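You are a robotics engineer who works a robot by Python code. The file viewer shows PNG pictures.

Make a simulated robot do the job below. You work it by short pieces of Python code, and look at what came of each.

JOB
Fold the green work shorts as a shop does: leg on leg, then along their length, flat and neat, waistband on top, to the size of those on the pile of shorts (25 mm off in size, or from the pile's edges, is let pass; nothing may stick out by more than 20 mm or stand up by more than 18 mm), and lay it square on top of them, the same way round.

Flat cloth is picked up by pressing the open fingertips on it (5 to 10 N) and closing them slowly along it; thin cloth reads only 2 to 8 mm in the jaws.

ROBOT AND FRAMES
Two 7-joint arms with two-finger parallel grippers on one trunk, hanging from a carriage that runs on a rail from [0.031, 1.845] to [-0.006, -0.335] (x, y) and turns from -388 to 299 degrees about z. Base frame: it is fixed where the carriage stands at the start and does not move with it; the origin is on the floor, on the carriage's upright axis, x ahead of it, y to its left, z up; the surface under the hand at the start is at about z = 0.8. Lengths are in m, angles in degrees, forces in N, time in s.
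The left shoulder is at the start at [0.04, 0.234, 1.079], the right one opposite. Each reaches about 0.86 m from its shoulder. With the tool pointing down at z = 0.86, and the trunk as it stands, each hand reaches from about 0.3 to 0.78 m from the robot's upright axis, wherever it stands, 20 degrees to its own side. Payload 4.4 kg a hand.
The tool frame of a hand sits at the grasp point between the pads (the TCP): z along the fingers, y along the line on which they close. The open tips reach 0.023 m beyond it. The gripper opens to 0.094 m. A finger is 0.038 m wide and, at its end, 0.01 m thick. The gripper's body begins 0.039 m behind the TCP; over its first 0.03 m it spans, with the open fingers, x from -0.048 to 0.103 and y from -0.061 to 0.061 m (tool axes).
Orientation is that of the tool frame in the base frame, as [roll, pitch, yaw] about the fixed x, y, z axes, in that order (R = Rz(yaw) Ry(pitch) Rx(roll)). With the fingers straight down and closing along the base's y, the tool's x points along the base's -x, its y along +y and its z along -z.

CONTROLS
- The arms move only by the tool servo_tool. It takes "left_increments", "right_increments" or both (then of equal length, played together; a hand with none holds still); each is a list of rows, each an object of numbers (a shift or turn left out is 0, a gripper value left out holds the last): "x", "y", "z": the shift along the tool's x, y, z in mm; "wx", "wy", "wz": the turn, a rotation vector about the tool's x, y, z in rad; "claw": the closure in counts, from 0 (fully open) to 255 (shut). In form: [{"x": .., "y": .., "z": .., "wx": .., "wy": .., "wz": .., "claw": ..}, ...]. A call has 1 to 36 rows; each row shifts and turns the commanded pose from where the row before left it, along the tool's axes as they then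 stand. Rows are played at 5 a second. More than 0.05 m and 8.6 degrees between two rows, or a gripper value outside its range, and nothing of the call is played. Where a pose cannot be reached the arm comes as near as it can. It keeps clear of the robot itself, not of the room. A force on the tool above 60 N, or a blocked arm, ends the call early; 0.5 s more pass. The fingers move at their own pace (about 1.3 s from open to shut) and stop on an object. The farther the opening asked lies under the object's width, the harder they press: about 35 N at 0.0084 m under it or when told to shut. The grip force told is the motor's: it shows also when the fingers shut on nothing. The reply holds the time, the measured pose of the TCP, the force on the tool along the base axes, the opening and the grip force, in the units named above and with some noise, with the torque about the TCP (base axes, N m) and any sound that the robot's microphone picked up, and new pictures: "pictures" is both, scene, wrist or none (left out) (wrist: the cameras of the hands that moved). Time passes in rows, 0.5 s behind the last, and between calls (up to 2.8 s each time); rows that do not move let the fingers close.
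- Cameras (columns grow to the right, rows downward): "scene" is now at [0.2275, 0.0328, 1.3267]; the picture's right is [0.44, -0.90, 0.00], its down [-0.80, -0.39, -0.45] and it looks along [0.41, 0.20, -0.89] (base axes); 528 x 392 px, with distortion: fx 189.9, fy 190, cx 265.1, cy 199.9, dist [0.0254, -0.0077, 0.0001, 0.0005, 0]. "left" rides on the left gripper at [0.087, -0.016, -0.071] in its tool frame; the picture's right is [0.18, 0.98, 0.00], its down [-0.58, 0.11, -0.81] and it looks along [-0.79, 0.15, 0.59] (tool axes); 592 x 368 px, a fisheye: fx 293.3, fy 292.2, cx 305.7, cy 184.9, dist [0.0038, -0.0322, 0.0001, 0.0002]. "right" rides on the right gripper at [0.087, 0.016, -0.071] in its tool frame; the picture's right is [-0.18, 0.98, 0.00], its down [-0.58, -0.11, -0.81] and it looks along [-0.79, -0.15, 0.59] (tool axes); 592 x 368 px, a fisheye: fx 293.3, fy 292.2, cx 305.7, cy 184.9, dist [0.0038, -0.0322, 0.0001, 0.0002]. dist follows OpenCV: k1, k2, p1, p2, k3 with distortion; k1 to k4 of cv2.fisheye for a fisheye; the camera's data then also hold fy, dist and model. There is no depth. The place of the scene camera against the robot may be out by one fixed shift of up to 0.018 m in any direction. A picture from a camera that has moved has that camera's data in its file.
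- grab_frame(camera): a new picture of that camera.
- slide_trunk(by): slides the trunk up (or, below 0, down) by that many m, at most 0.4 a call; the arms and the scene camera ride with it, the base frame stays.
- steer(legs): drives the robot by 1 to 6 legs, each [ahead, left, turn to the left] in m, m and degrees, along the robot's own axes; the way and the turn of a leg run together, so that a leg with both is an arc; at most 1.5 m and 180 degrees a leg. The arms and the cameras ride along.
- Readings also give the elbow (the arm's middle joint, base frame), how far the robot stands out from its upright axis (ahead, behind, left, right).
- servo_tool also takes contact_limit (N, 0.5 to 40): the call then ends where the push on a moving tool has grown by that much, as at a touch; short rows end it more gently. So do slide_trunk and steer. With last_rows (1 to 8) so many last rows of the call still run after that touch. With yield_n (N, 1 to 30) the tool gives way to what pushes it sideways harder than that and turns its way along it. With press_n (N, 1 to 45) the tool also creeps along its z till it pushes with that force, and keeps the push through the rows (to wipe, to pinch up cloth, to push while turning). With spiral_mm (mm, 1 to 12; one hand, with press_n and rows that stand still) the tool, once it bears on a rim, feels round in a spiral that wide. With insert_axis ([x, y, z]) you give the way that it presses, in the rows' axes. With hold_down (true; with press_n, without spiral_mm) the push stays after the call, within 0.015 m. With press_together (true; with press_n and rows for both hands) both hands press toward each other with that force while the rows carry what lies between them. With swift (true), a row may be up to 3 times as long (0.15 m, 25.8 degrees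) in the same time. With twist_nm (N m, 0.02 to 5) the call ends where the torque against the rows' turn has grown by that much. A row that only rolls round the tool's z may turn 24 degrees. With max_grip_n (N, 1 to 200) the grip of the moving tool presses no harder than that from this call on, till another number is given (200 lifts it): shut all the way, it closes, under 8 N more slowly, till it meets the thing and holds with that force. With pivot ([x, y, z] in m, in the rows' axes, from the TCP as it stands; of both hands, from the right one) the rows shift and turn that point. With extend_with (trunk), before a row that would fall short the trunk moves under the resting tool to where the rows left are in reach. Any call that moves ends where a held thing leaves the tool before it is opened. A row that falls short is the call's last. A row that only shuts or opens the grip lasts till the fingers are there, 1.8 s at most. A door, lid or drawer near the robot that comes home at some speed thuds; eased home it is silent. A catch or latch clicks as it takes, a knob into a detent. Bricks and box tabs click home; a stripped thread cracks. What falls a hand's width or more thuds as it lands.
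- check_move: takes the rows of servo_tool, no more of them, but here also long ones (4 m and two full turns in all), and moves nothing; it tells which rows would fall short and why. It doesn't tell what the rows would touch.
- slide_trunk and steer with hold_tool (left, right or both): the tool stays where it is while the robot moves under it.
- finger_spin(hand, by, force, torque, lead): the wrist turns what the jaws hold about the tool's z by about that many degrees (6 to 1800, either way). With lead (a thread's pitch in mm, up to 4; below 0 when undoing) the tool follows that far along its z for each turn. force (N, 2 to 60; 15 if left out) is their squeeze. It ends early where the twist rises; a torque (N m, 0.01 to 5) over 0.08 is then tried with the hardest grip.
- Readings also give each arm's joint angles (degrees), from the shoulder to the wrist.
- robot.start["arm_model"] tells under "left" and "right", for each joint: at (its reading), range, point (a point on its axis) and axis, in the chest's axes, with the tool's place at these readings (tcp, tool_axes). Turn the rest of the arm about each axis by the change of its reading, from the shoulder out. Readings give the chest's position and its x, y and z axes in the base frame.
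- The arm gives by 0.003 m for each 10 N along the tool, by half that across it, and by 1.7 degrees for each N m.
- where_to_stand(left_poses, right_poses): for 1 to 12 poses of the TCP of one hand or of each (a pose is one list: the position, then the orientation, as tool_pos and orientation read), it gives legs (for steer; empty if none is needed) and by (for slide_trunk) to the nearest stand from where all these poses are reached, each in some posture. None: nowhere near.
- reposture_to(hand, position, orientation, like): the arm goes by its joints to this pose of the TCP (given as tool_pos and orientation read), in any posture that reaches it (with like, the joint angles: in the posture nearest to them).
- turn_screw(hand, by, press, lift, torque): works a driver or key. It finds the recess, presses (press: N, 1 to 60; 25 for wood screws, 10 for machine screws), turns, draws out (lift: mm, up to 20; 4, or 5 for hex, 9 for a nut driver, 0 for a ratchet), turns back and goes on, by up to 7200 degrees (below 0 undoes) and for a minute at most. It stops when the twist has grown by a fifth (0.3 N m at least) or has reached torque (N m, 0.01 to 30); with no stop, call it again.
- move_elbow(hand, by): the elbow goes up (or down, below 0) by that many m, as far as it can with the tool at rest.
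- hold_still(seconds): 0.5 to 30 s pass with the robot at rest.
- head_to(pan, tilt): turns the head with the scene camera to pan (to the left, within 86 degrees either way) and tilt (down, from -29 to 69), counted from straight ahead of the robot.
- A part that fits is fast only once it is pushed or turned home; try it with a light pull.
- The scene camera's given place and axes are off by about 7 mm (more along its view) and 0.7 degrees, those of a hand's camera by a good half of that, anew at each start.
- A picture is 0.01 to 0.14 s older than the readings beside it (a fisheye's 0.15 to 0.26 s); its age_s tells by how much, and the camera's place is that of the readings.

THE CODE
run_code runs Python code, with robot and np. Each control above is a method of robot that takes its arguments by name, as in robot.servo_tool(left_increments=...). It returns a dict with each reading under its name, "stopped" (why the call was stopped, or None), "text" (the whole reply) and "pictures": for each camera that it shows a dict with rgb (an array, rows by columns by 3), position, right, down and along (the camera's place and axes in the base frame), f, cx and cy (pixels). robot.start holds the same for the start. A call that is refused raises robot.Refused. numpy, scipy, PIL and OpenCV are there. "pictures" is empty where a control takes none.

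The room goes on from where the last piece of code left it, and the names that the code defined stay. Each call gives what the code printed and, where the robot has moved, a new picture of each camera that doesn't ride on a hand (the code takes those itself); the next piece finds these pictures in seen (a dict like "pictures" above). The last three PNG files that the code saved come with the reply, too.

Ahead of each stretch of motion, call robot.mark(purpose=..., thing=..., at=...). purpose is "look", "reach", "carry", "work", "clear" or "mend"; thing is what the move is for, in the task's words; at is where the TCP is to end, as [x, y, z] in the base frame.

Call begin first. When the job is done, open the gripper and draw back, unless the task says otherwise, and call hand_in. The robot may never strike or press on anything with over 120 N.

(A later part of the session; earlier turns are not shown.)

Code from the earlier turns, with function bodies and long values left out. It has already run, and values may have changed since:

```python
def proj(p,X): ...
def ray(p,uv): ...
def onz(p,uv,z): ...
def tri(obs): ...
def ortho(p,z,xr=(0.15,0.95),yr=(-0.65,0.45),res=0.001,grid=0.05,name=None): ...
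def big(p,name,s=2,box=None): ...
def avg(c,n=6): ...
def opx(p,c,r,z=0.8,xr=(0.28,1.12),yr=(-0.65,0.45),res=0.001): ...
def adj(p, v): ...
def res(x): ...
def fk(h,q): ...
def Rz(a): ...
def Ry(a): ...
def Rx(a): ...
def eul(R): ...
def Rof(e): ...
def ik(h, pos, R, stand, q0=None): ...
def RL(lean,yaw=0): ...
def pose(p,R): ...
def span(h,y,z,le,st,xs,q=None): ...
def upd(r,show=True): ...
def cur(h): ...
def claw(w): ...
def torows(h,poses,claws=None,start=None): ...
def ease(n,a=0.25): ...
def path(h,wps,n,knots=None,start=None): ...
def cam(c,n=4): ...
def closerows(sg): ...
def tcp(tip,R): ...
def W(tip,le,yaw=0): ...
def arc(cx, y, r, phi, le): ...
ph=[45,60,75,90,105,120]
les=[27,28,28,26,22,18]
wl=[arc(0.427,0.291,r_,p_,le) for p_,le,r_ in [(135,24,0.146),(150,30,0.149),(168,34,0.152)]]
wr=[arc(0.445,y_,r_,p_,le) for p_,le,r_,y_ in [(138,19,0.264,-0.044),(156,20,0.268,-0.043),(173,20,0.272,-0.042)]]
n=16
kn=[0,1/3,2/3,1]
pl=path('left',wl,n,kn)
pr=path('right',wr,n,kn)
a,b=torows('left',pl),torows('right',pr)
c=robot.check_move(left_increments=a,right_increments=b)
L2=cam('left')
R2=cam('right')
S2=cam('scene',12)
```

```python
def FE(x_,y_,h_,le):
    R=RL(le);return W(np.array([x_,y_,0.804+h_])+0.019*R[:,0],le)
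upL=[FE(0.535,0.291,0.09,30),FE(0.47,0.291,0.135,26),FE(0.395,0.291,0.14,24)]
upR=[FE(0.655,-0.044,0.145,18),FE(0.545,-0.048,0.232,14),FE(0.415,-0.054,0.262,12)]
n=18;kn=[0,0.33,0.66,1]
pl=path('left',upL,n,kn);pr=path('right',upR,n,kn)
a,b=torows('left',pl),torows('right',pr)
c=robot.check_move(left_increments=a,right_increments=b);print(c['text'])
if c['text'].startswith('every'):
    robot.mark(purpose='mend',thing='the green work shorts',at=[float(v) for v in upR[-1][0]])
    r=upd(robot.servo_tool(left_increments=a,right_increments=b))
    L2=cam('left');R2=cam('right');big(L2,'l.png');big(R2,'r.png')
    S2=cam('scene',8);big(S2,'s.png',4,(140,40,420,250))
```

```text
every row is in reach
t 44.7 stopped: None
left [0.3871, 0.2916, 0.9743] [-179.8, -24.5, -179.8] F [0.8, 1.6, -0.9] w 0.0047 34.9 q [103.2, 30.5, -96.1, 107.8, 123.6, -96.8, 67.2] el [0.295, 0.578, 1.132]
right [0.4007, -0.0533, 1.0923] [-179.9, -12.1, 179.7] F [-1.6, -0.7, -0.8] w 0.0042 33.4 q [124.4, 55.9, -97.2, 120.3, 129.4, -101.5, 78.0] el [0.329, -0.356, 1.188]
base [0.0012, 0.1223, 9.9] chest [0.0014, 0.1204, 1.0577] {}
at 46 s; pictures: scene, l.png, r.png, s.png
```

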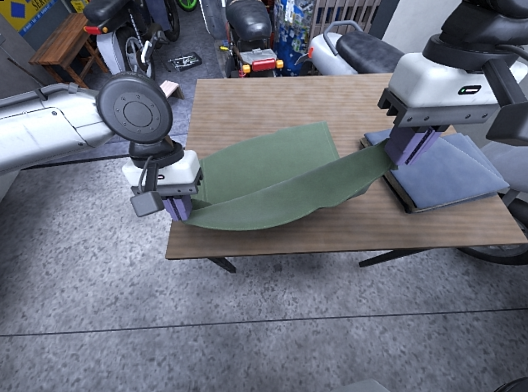

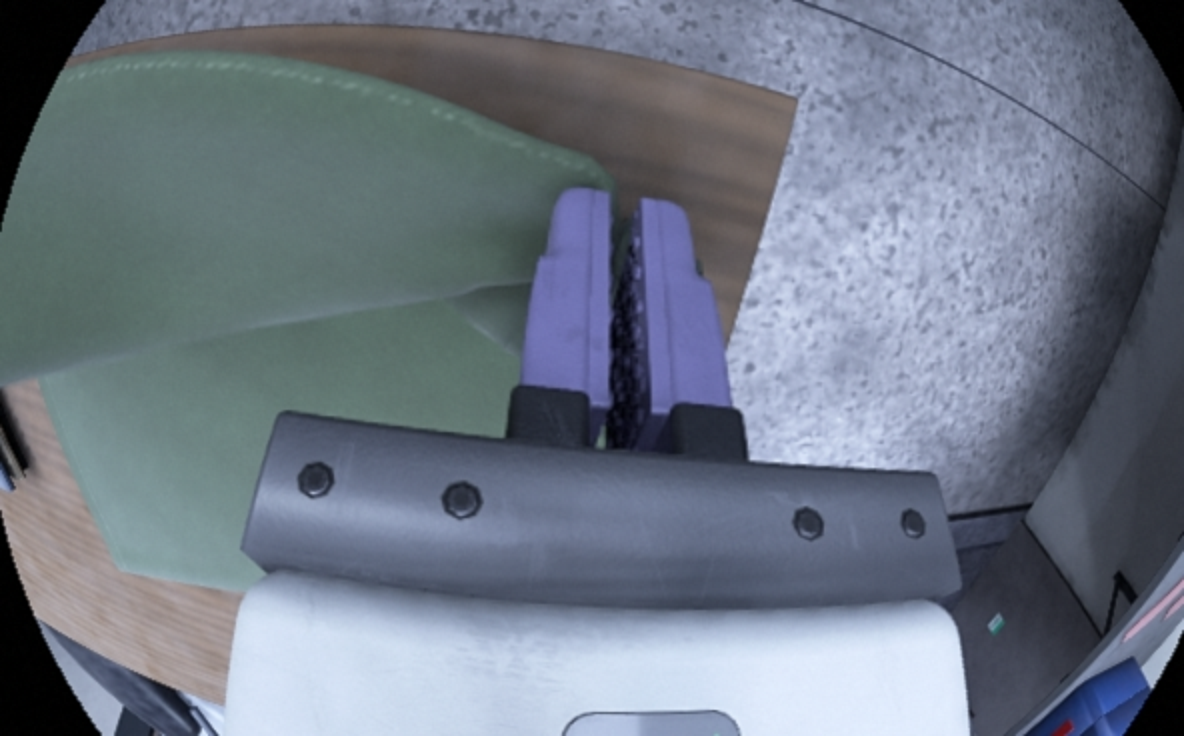

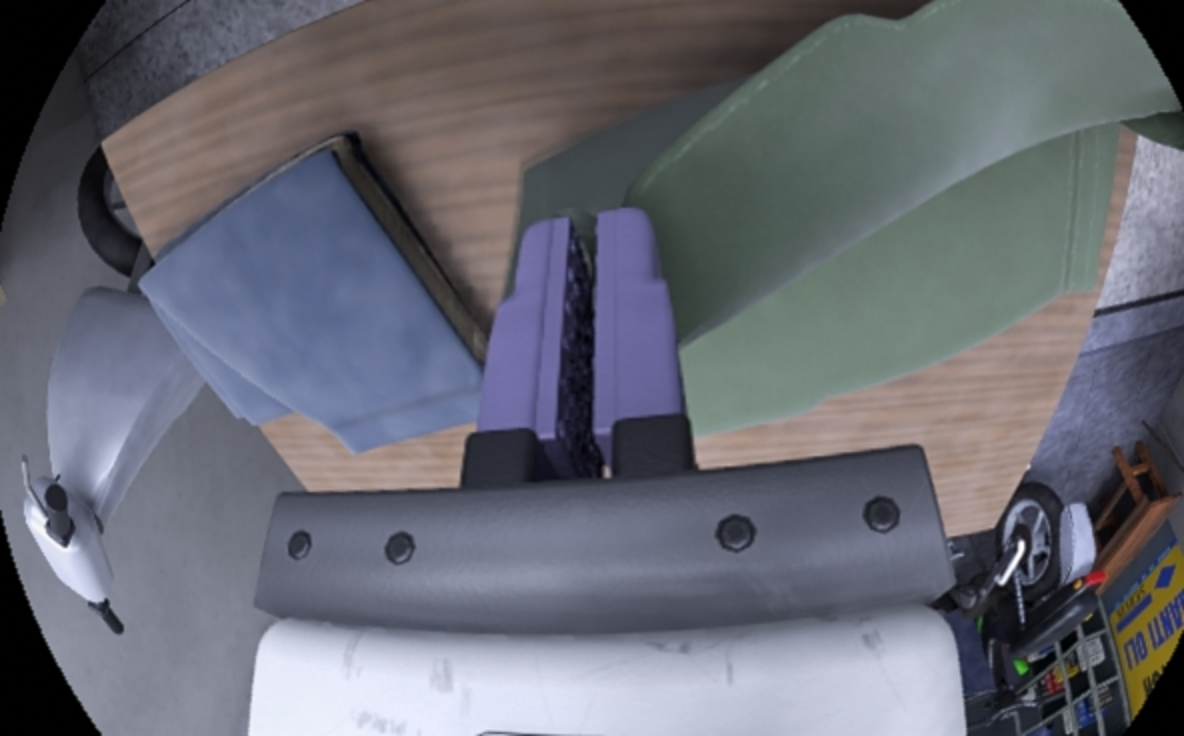

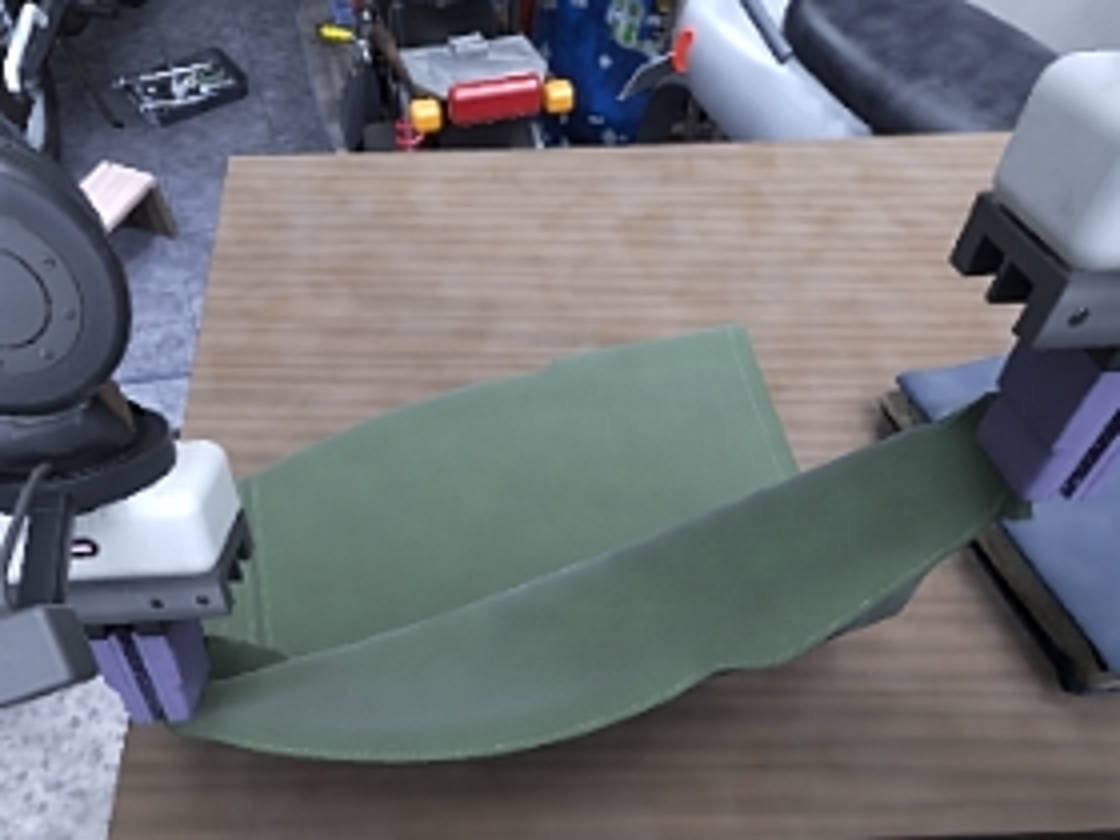

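```python
dnL=[FE(0.425,0.291,0.128,26),FE(0.452,0.291,0.110,28),FE(0.492,0.291,0.082,31)]
dnR=[FE(0.458,-0.051,0.243,13),FE(0.503,-0.049,0.213,15),FE(0.577,-0.046,0.158,18)]
n=12;kn=[0,0.25,0.53,1]
pl=path('left',dnL,n,kn);pr=path('right',dnR,n,kn)
a,b=torows('left',pl),torows('right',pr)
c=robot.check_move(left_increments=a,right_increments=b);print(c['text'])
if c['text'].startswith('every'):
    robot.mark(purpose='work',thing='the green work shorts',at=[float(v) for v in dnR[-1][0]])
    r=upd(robot.servo_tool(left_increments=a,right_increments=b))
    L2=cam('left');R2=cam('right');big(L2,'l.png');big(R2,'r.png')
    S2=cam('scene',8);ortho(S2,0.805,name='o1.png',xr=(0.3,0.9),yr=(-0.25,0.45),res=0.0007)
```

```text
every row is in reach
t 49.3 stopped: None
left [0.4878, 0.2901, 0.916] [179.8, -30.5, 180.0] F [0.5, 1.7, 1.1] w 0.0047 34.7 q [96.0, 19.5, -100.1, 80.6, 120.3, -102.9, 51.1] el [0.338, 0.517, 1.091]
right [0.5664, -0.0449, 0.9903] [179.8, -18.0, -179.9] F [-2.9, 0.5, 0.6] w 0.0042 33.7 q [108.2, 44.2, -104.0, 89.2, 117.7, -99.6, 54.6] el [0.398, -0.289, 1.142]
base [0.0012, 0.1223, 9.9] chest [0.0015, 0.1204, 1.0587] {}
at 49 s; pictures: scene, l.png, r.png, o1.png
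```

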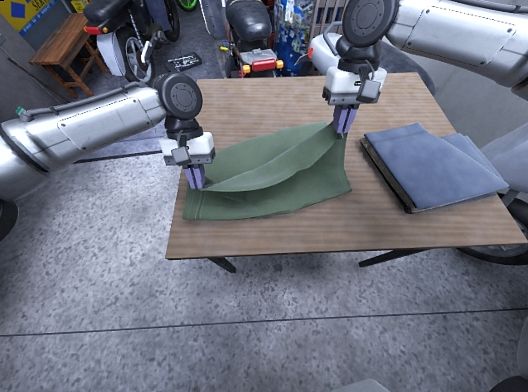

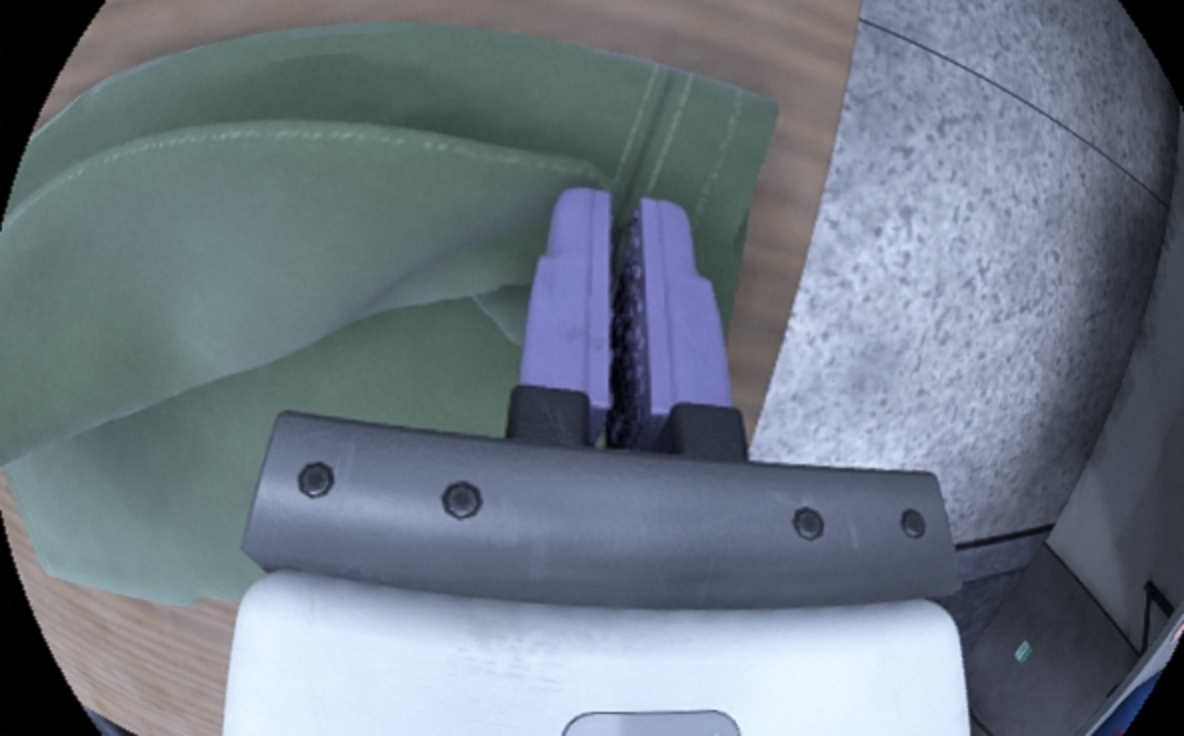

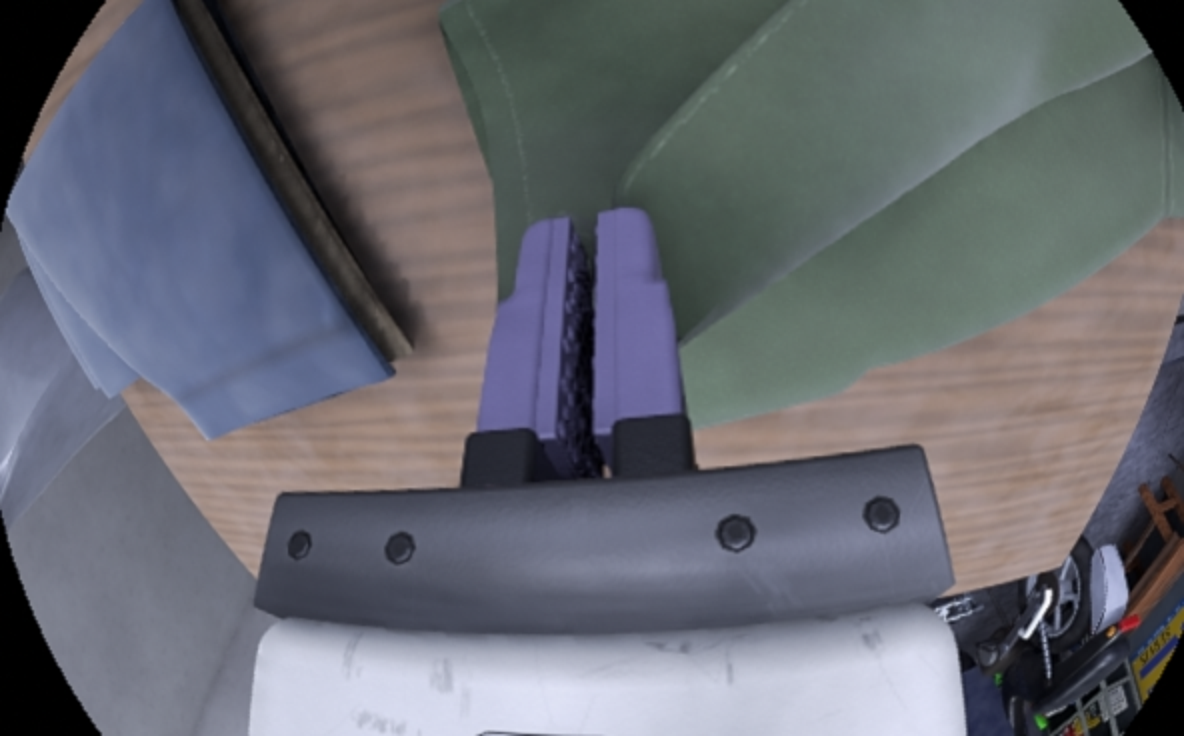

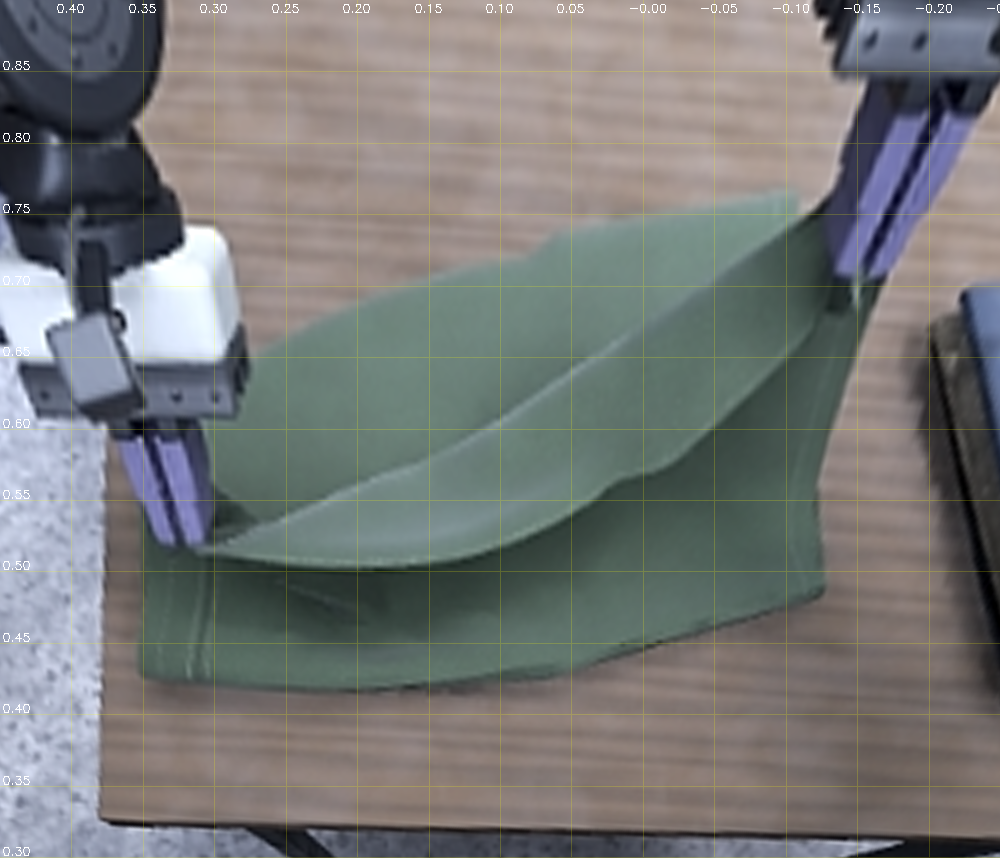

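```python
dnL=[FE(0.526,0.291,0.058,33),FE(0.550,0.291,0.032,34)]
dnR=[FE(0.646,-0.044,0.10,20),FE(0.691,-0.042,0.033,22)]
n=10;kn=[0,0.53,1]
pl=path('left',dnL,n,kn);pr=path('right',dnR,n,kn)
a,b=torows('left',pl),torows('right',pr)
c=robot.check_move(left_increments=a,right_increments=b);print(c['text'])
if c['text'].startswith('every'):
    robot.mark(purpose='work',thing='the green work shorts',at=[float(v) for v in dnR[-1][0]])
    r=upd(robot.servo_tool(left_increments=a,right_increments=b))
    L2=cam('left');R2=cam('right');big(L2,'l.png');big(R2,'r.png')
    S2=cam('scene',8);ortho(S2,0.805,name='o1.png',xr=(0.3,0.9),yr=(-0.25,0.45),res=0.0007)
```

```text
every row is in reach
t 51.9 stopped: None
left [0.5465, 0.2913, 0.8652] [180.0, -34.0, 179.9] F [2.1, 1.9, 1.0] w 0.0047 35.1 q [90.1, 10.0, -101.5, 57.6, 116.9, -107.6, 38.2] el [0.361, 0.459, 1.051]
right [0.6823, -0.0422, 0.8661] [180.0, -21.8, 180.0] F [-3.3, -1.6, 1.6] w 0.0042 34.0 q [93.2, 26.7, -107.4, 48.8, 113.9, -98.8, 30.7] el [0.45, -0.181, 1.066]
base [0.0012, 0.1223, 9.9] chest [0.0015, 0.1204, 1.056] {}
at 52 s; pictures: scene, l.png, r.png, o1.png
```

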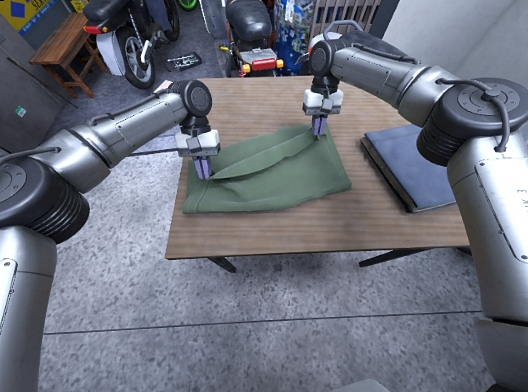

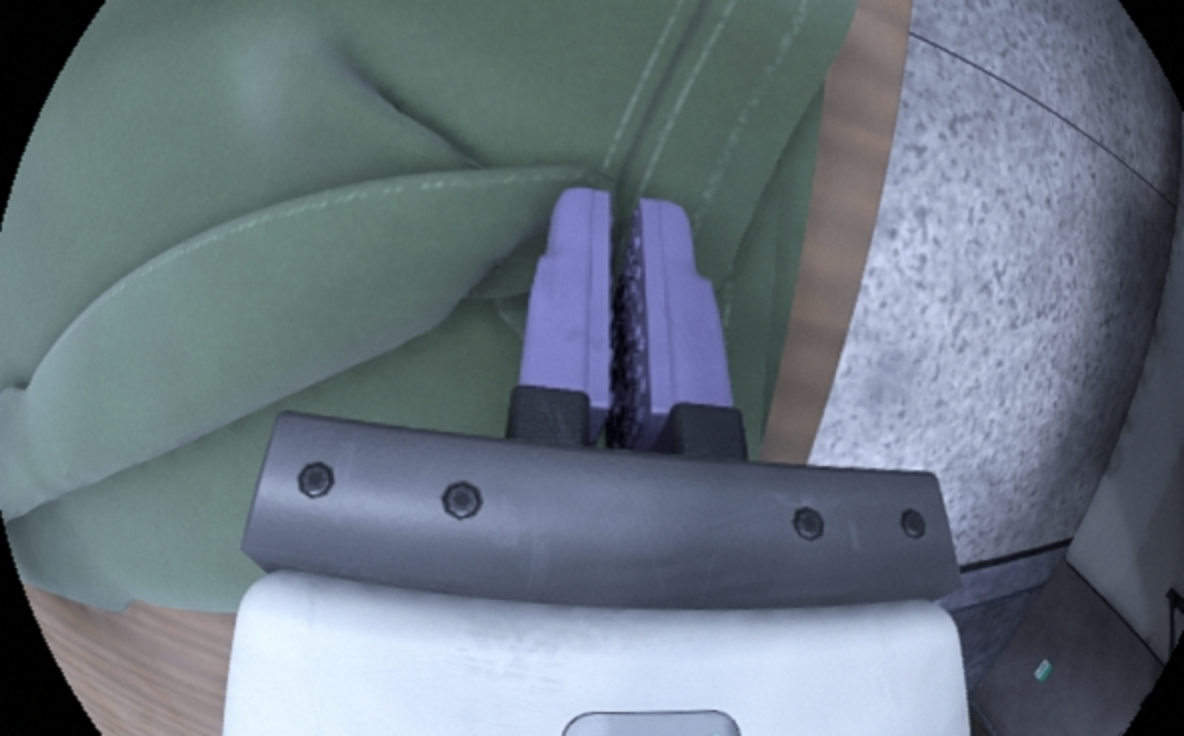

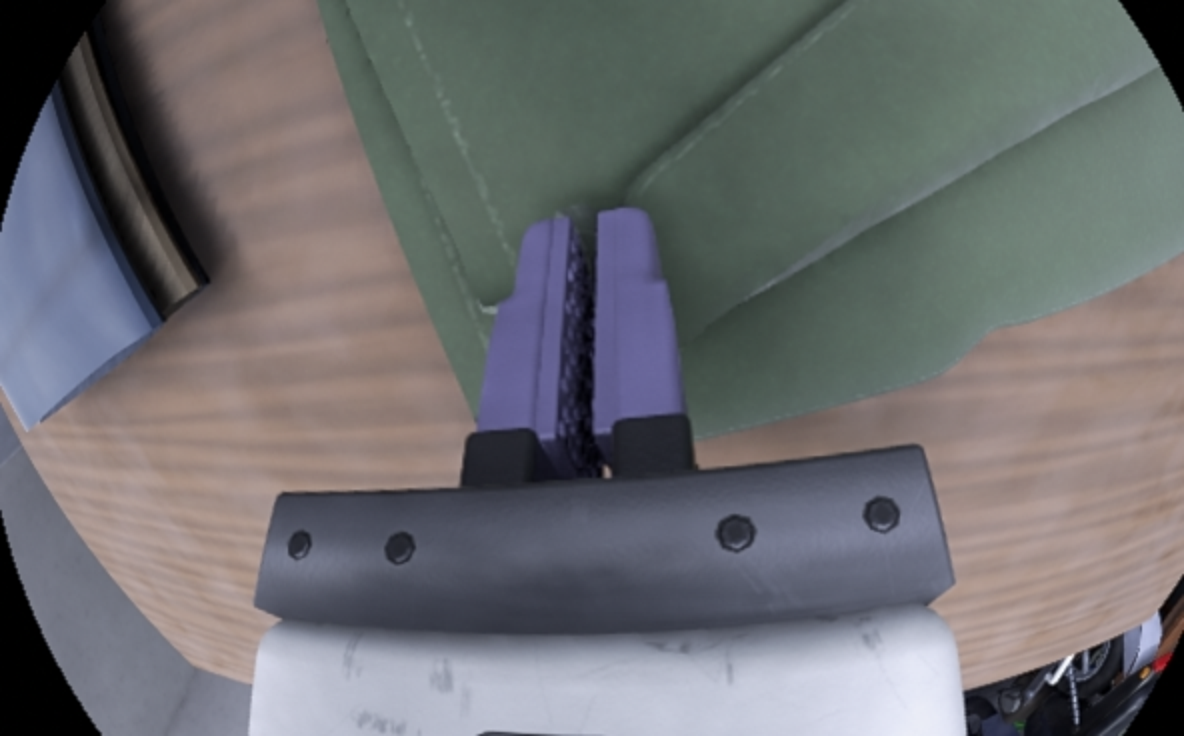

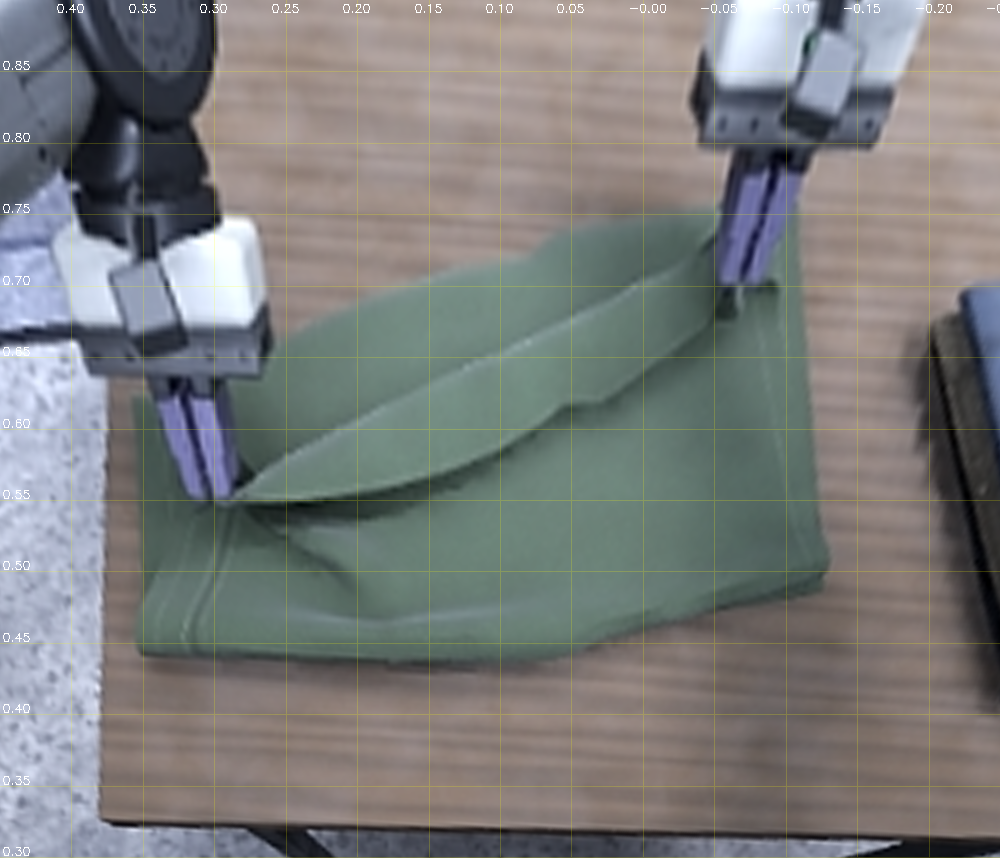

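```python
robot.mark(purpose='clear',thing='the green work shorts',at=[0.69,-0.042,0.872])
n=7
pl=path('left',[(cur('left')[0]+[0.012,0,0.006],RL(24))],n);pr=path('right',[(cur('right')[0]+[0.012,0,0.006],RL(14))],n)
hold=lambda h:[cur(h)]*3
a=torows('left',hold('left')+pl,[0]*(n+3));b=torows('right',hold('right')+pr,[0]*(n+3))
r=upd(robot.servo_tool(left_increments=a,right_increments=b))
L2=cam('left');R2=cam('right');big(L2,'l.png');big(R2,'r.png')
S2=cam('scene',8);ortho(S2,0.805,name='o1.png',xr=(0.3,0.9),yr=(-0.25,0.45),res=0.0007)
```

```text
t 55.9 stopped: None
left [0.5589, 0.2918, 0.8708] [-179.9, -24.4, 179.8] F [0.1, 0.6, 0.2] w 0.094 0.0 q [92.0, 12.1, -102.0, 62.5, 112.7, -99.6, 39.3] el [0.357, 0.472, 1.067]
right [0.6944, -0.042, 0.8721] [-179.9, -14.3, -180.0] F [-1.2, -0.5, 0.7] w 0.094 0.1 q [94.4, 28.4, -107.4, 52.8, 110.1, -92.4, 32.5] el [0.448, -0.191, 1.077]
base [0.0012, 0.1223, 9.9] chest [0.0018, 0.1205, 1.0603] {}
at 56 s; pictures: scene, l.png, r.png, o1.png
```

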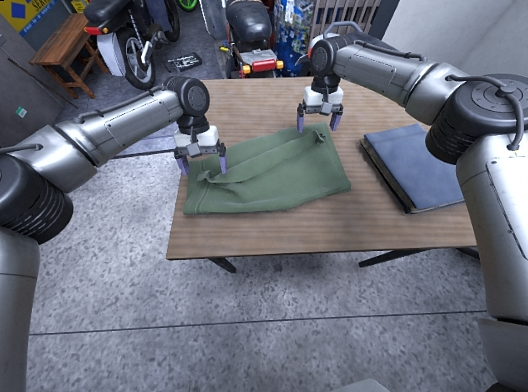

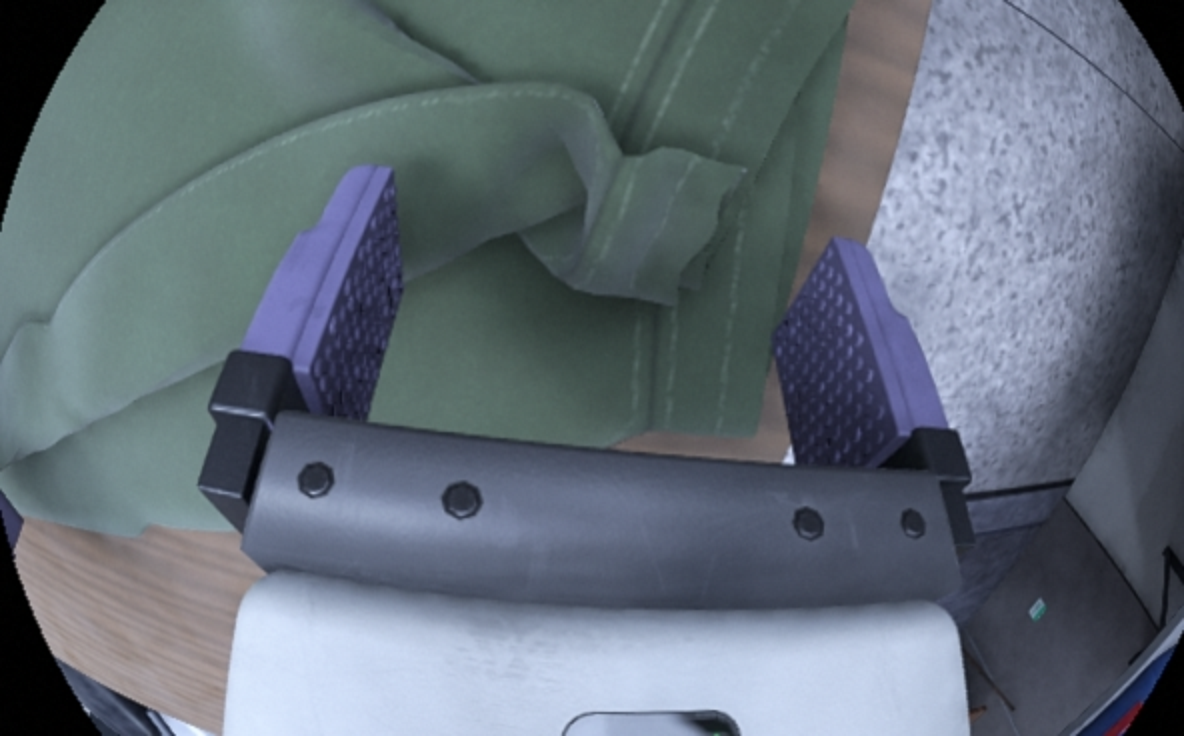

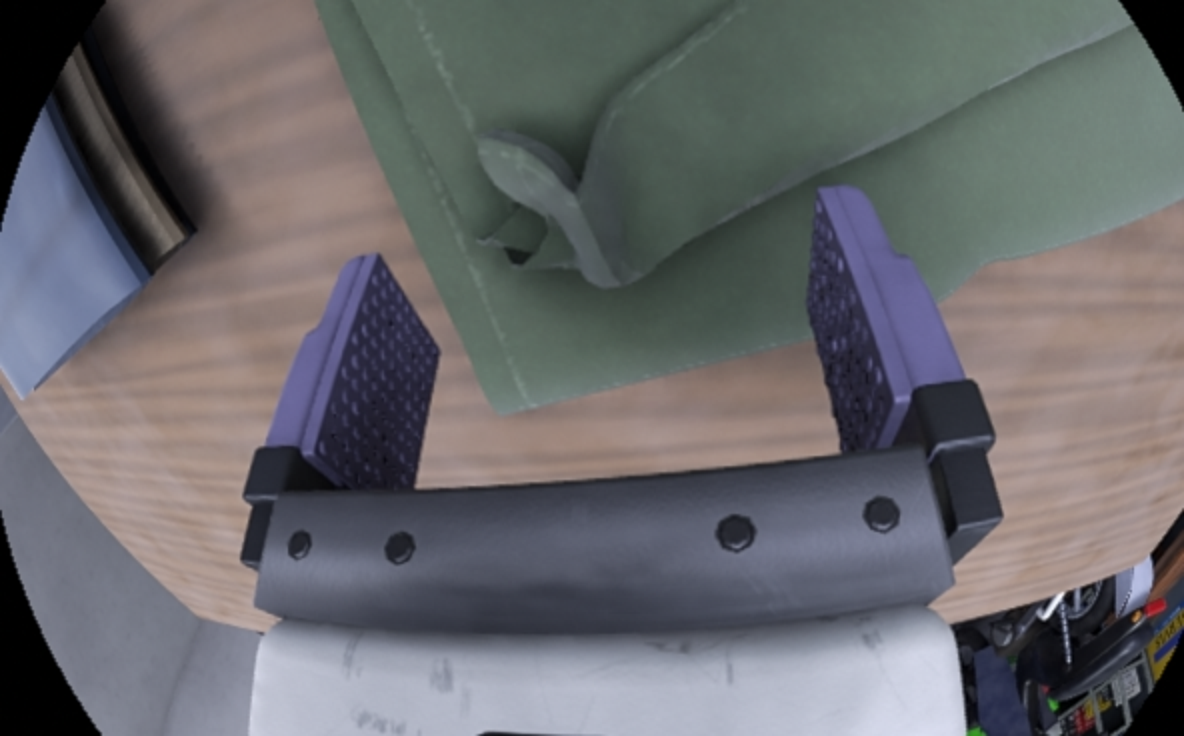

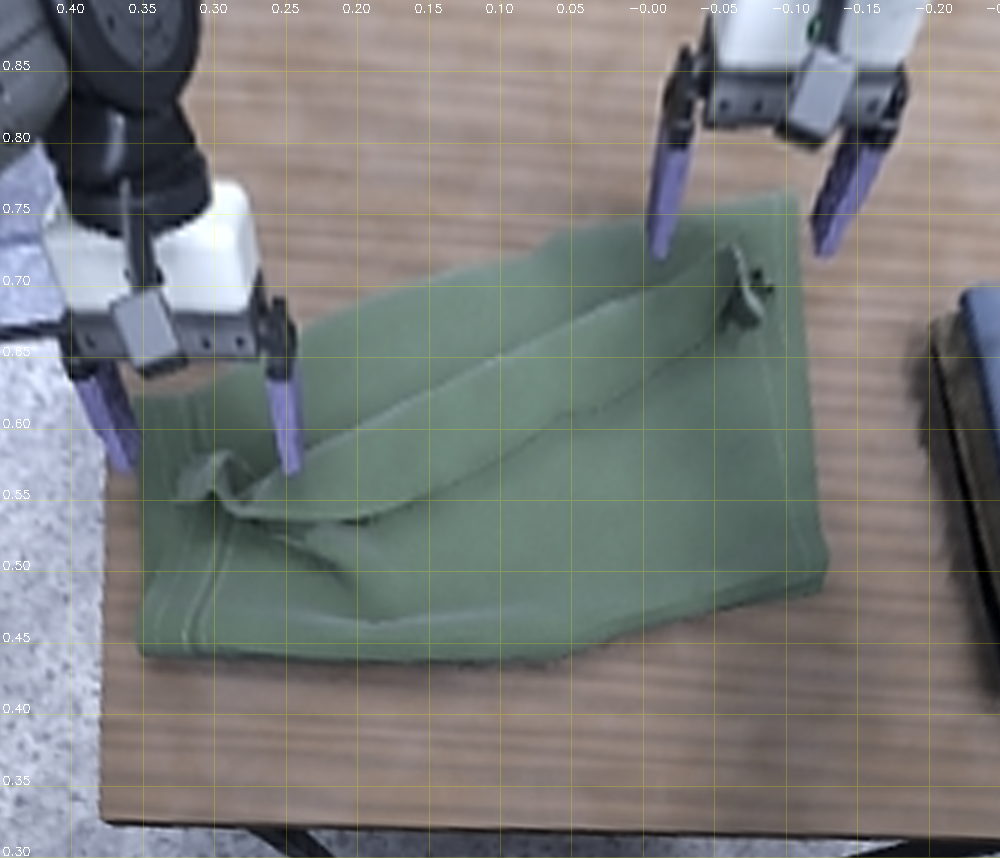

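```python
def CN(c,le,yaw):
    # pose from the place of the fingertips' near (camera side) corner
    R=RL(le,yaw);return (np.array(c,float)-0.023*R[:,2]-0.019*R[:,0],R)
def corner(h):
    p,R=cur(h);return p+0.023*R[:,2]+0.019*R[:,0]
sL=np.array([0.562,0.164]);sR=np.array([0.634,0.017])
wl=[CN([0.55,0.21,0.848],2,14),CN([*sL,0.822],-10,21)]
wr=[CN([0.65,0.0,0.848],0,14),CN([*sR,0.822],-10,24)]
n=12;kn=[0,0.6,1]
pl=path('left',wl,n,kn);pr=path('right',wr,n,kn)
a,b=torows('left',pl),torows('right',pr,[claw(0.062)]*n)
el=[CN([*(sL+[0.135,0.033]),0.809],-28,16)];er=[CN([*(sR+[0.125,0.02]),0.809],-18,14)]
c=robot.check_move(left_increments=torows('left',wl+el),right_increments=torows('right',wr+er));print(c['text'])
if c['text'].startswith('every'):
    robot.mark(purpose='mend',thing='the green work shorts',at=[float(v) for v in wr[-1][0]])
    r=upd(robot.servo_tool(left_increments=a,right_increments=b))
    L2=cam('left');R2=cam('right');big(L2,'l.png');big(R2,'r.png')
    print(corner('left'),corner('right'))
```

```text
every row is in reach
t 58.7 stopped: None
left [0.5767, 0.1693, 0.8486] [179.9, 10.0, -159.0] F [-1.2, 0.8, 0.9] w 0.094 0.0 q [95.9, 3.6, -107.6, 76.7, 89.7, -73.6, 84.4] el [0.369, 0.419, 1.089]
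right [0.6474, 0.0227, 0.8481] [180.0, 10.2, -155.9] F [-1.6, -1.9, 0.7] w 0.062 0.0 q [96.3, 36.7, -108.3, 86.7, 89.8, -67.5, 36.5] el [0.431, -0.243, 1.084]
base [0.0012, 0.1224, 9.9] chest [0.0016, 0.1203, 1.0591] {}
[0.5629 0.1641 0.8227] [0.634  0.0167 0.8221]
at 59 s; pictures: scene, l.png, r.png
```

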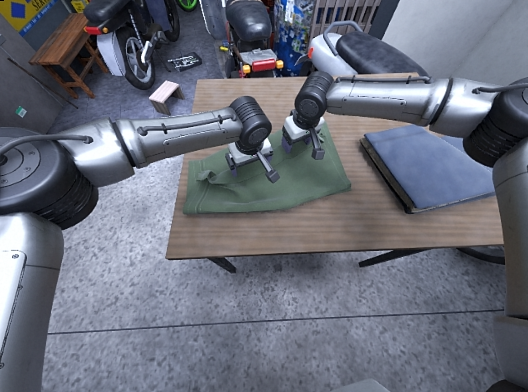

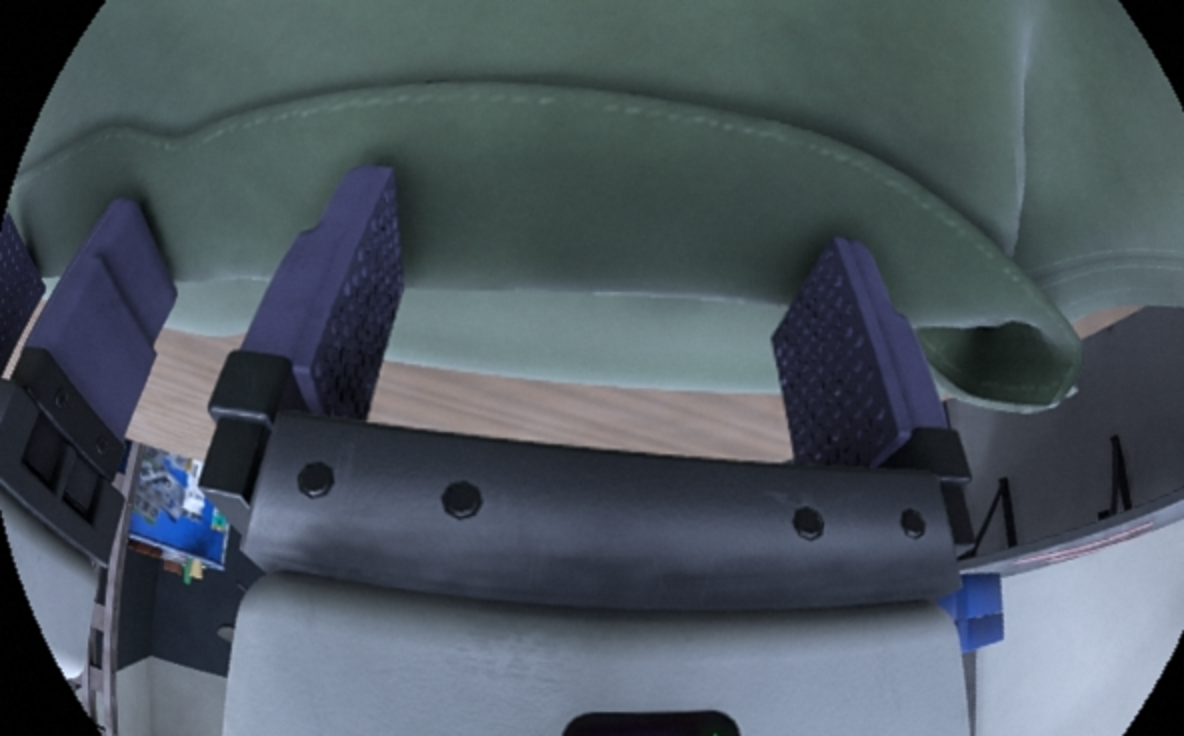

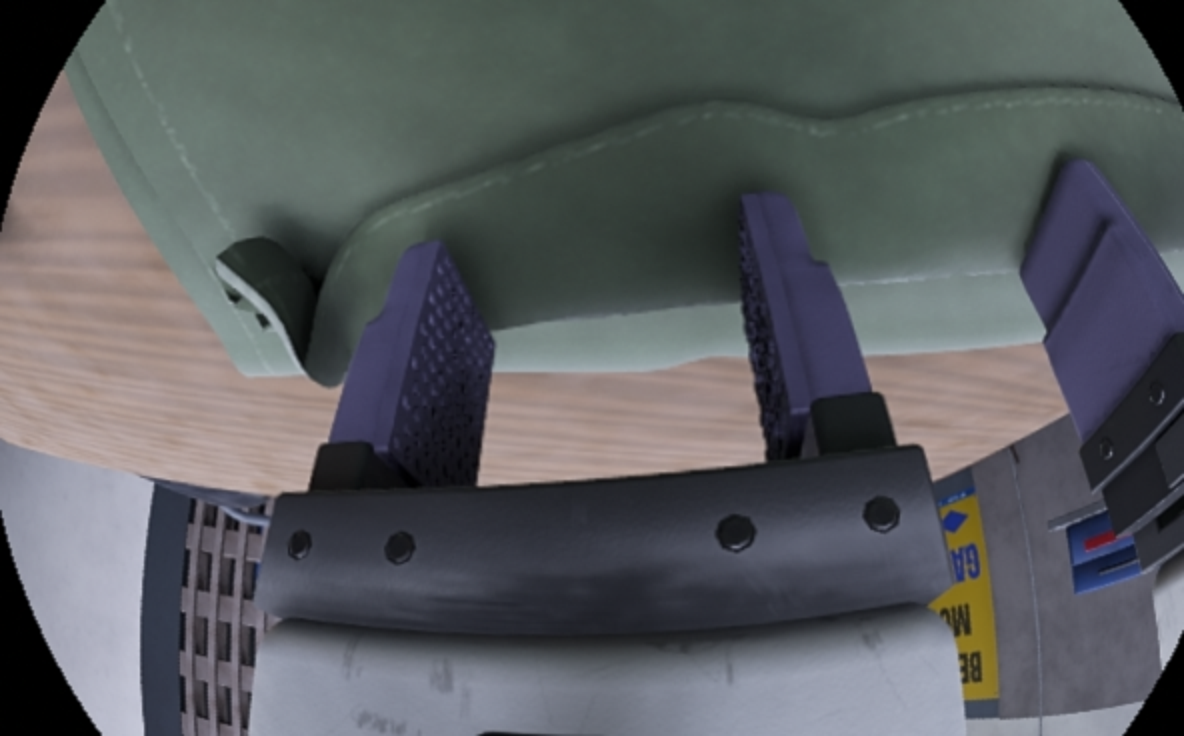

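```python
print(tri([(L2,(86,73.5)),(R2,(413.5,66.5))]),tri([(L2,(59,62.5)),(R2,(357.5,50.5))]))
print('tips L',tri([(L2,(188,84)),(R2,(539,80))]))
p,R=cur('left');print(p+0.023*R[:,2]+0.019*R[:,0]-0.052*R[:,1])
# the tips come down 4 mm nearer to the edge
def shift(h,d,n):
    p,R=cur(h);v=R.T@np.array(d,float)*1000/n
    return [dict(x=float(v[0]),y=float(v[1]),z=float(v[2])) for i in range(n)]
a=shift('left',[-0.005,-0.002,-0.003],2)+[{}]*6;b=shift('right',[-0.005,-0.002,-0.003],2)+[{}]*6
r=upd(robot.servo_tool(left_increments=a,right_increments=b,press_n=5))
L2=cam('left');R2=cam('right');big(L2,'l.png');big(R2,'r.png')
print(corner('left'),corner('right'))
```

```text
(array([0.6127, 0.0607, 0.8103]), [0.0018, 0.0018]) (array([0.6161, 0.0372, 0.8046]), [0.0015, 0.0015])
tips L (array([0.5864, 0.1173, 0.8203]), [0.0016, 0.0016])
[0.5816 0.1155 0.8226]
t 60.7 stopped: None
left [0.5728, 0.1669, 0.8372] [180.0, 9.9, -159.0] F [0.5, 0.7, 0.0] w 0.094 0.0 q [94.9, 3.5, -108.0, 77.3, 88.7, -73.0, 85.4] el [0.369, 0.418, 1.082]
right [0.6435, 0.021, 0.8377] [179.9, 10.1, -155.9] F [-2.0, -1.0, 1.1] w 0.062 0.0 q [95.4, 37.1, -108.5, 87.5, 88.9, -66.7, 37.3] el [0.43, -0.246, 1.079]
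base [0.0012, 0.1223, 9.9] chest [0.0016, 0.1203, 1.0591] {}
[0.559  0.1616 0.8113] [0.6301 0.015  0.8117]
at 61 s; pictures: scene, l.png, r.png
```

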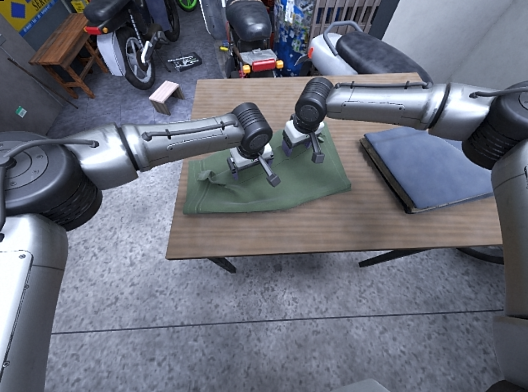

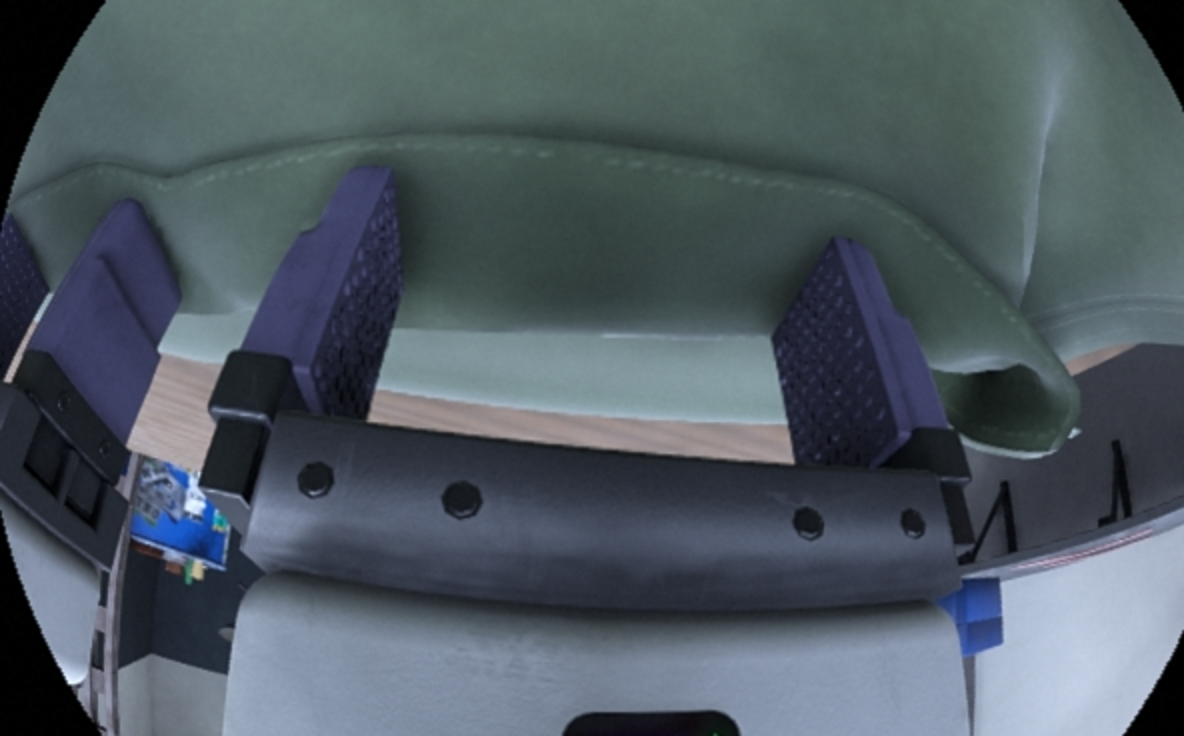

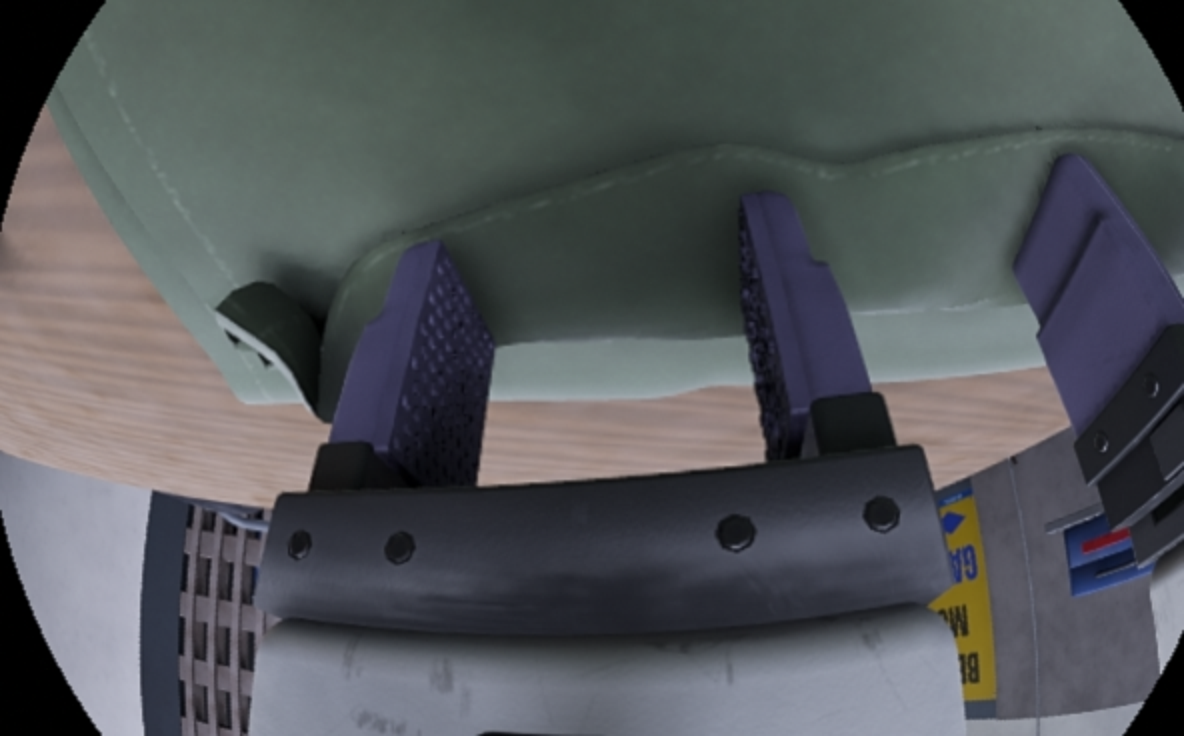

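```python
r=upd(robot.servo_tool(left_increments=[{}]*6,right_increments=[{}]*6,press_n=4))
print(r.get('left_mean force'),r.get('right_mean force'))
print(corner('left'),corner('right'))
L2=cam('left');R2=cam('right');big(L2,'l.png');big(R2,'r.png')
```

```text
t 62.6 stopped: None
left [0.5737, 0.1674, 0.8336] [180.0, 9.9, -159.0] F [-0.8, 1.0, 3.8] w 0.094 0.0 q [94.5, 3.4, -108.0, 76.9, 88.5, -72.8, 85.2] el [0.37, 0.418, 1.079]
right [0.6441, 0.0209, 0.8345] [179.9, 10.2, -155.9] F [-2.0, -2.1, 1.3] w 0.062 0.1 q [95.0, 37.0, -108.6, 87.3, 88.6, -66.5, 37.2] el [0.43, -0.245, 1.077]
base [0.0012, 0.1223, 9.9] chest [0.0017, 0.1202, 1.0591] {}
[-0.42, 0.64, 2.44] [-2.1, -1.99, 0.91]
[0.5599 0.1621 0.8077] [0.6307 0.015  0.8085]
at 63 s; pictures: scene, l.png, r.png
```

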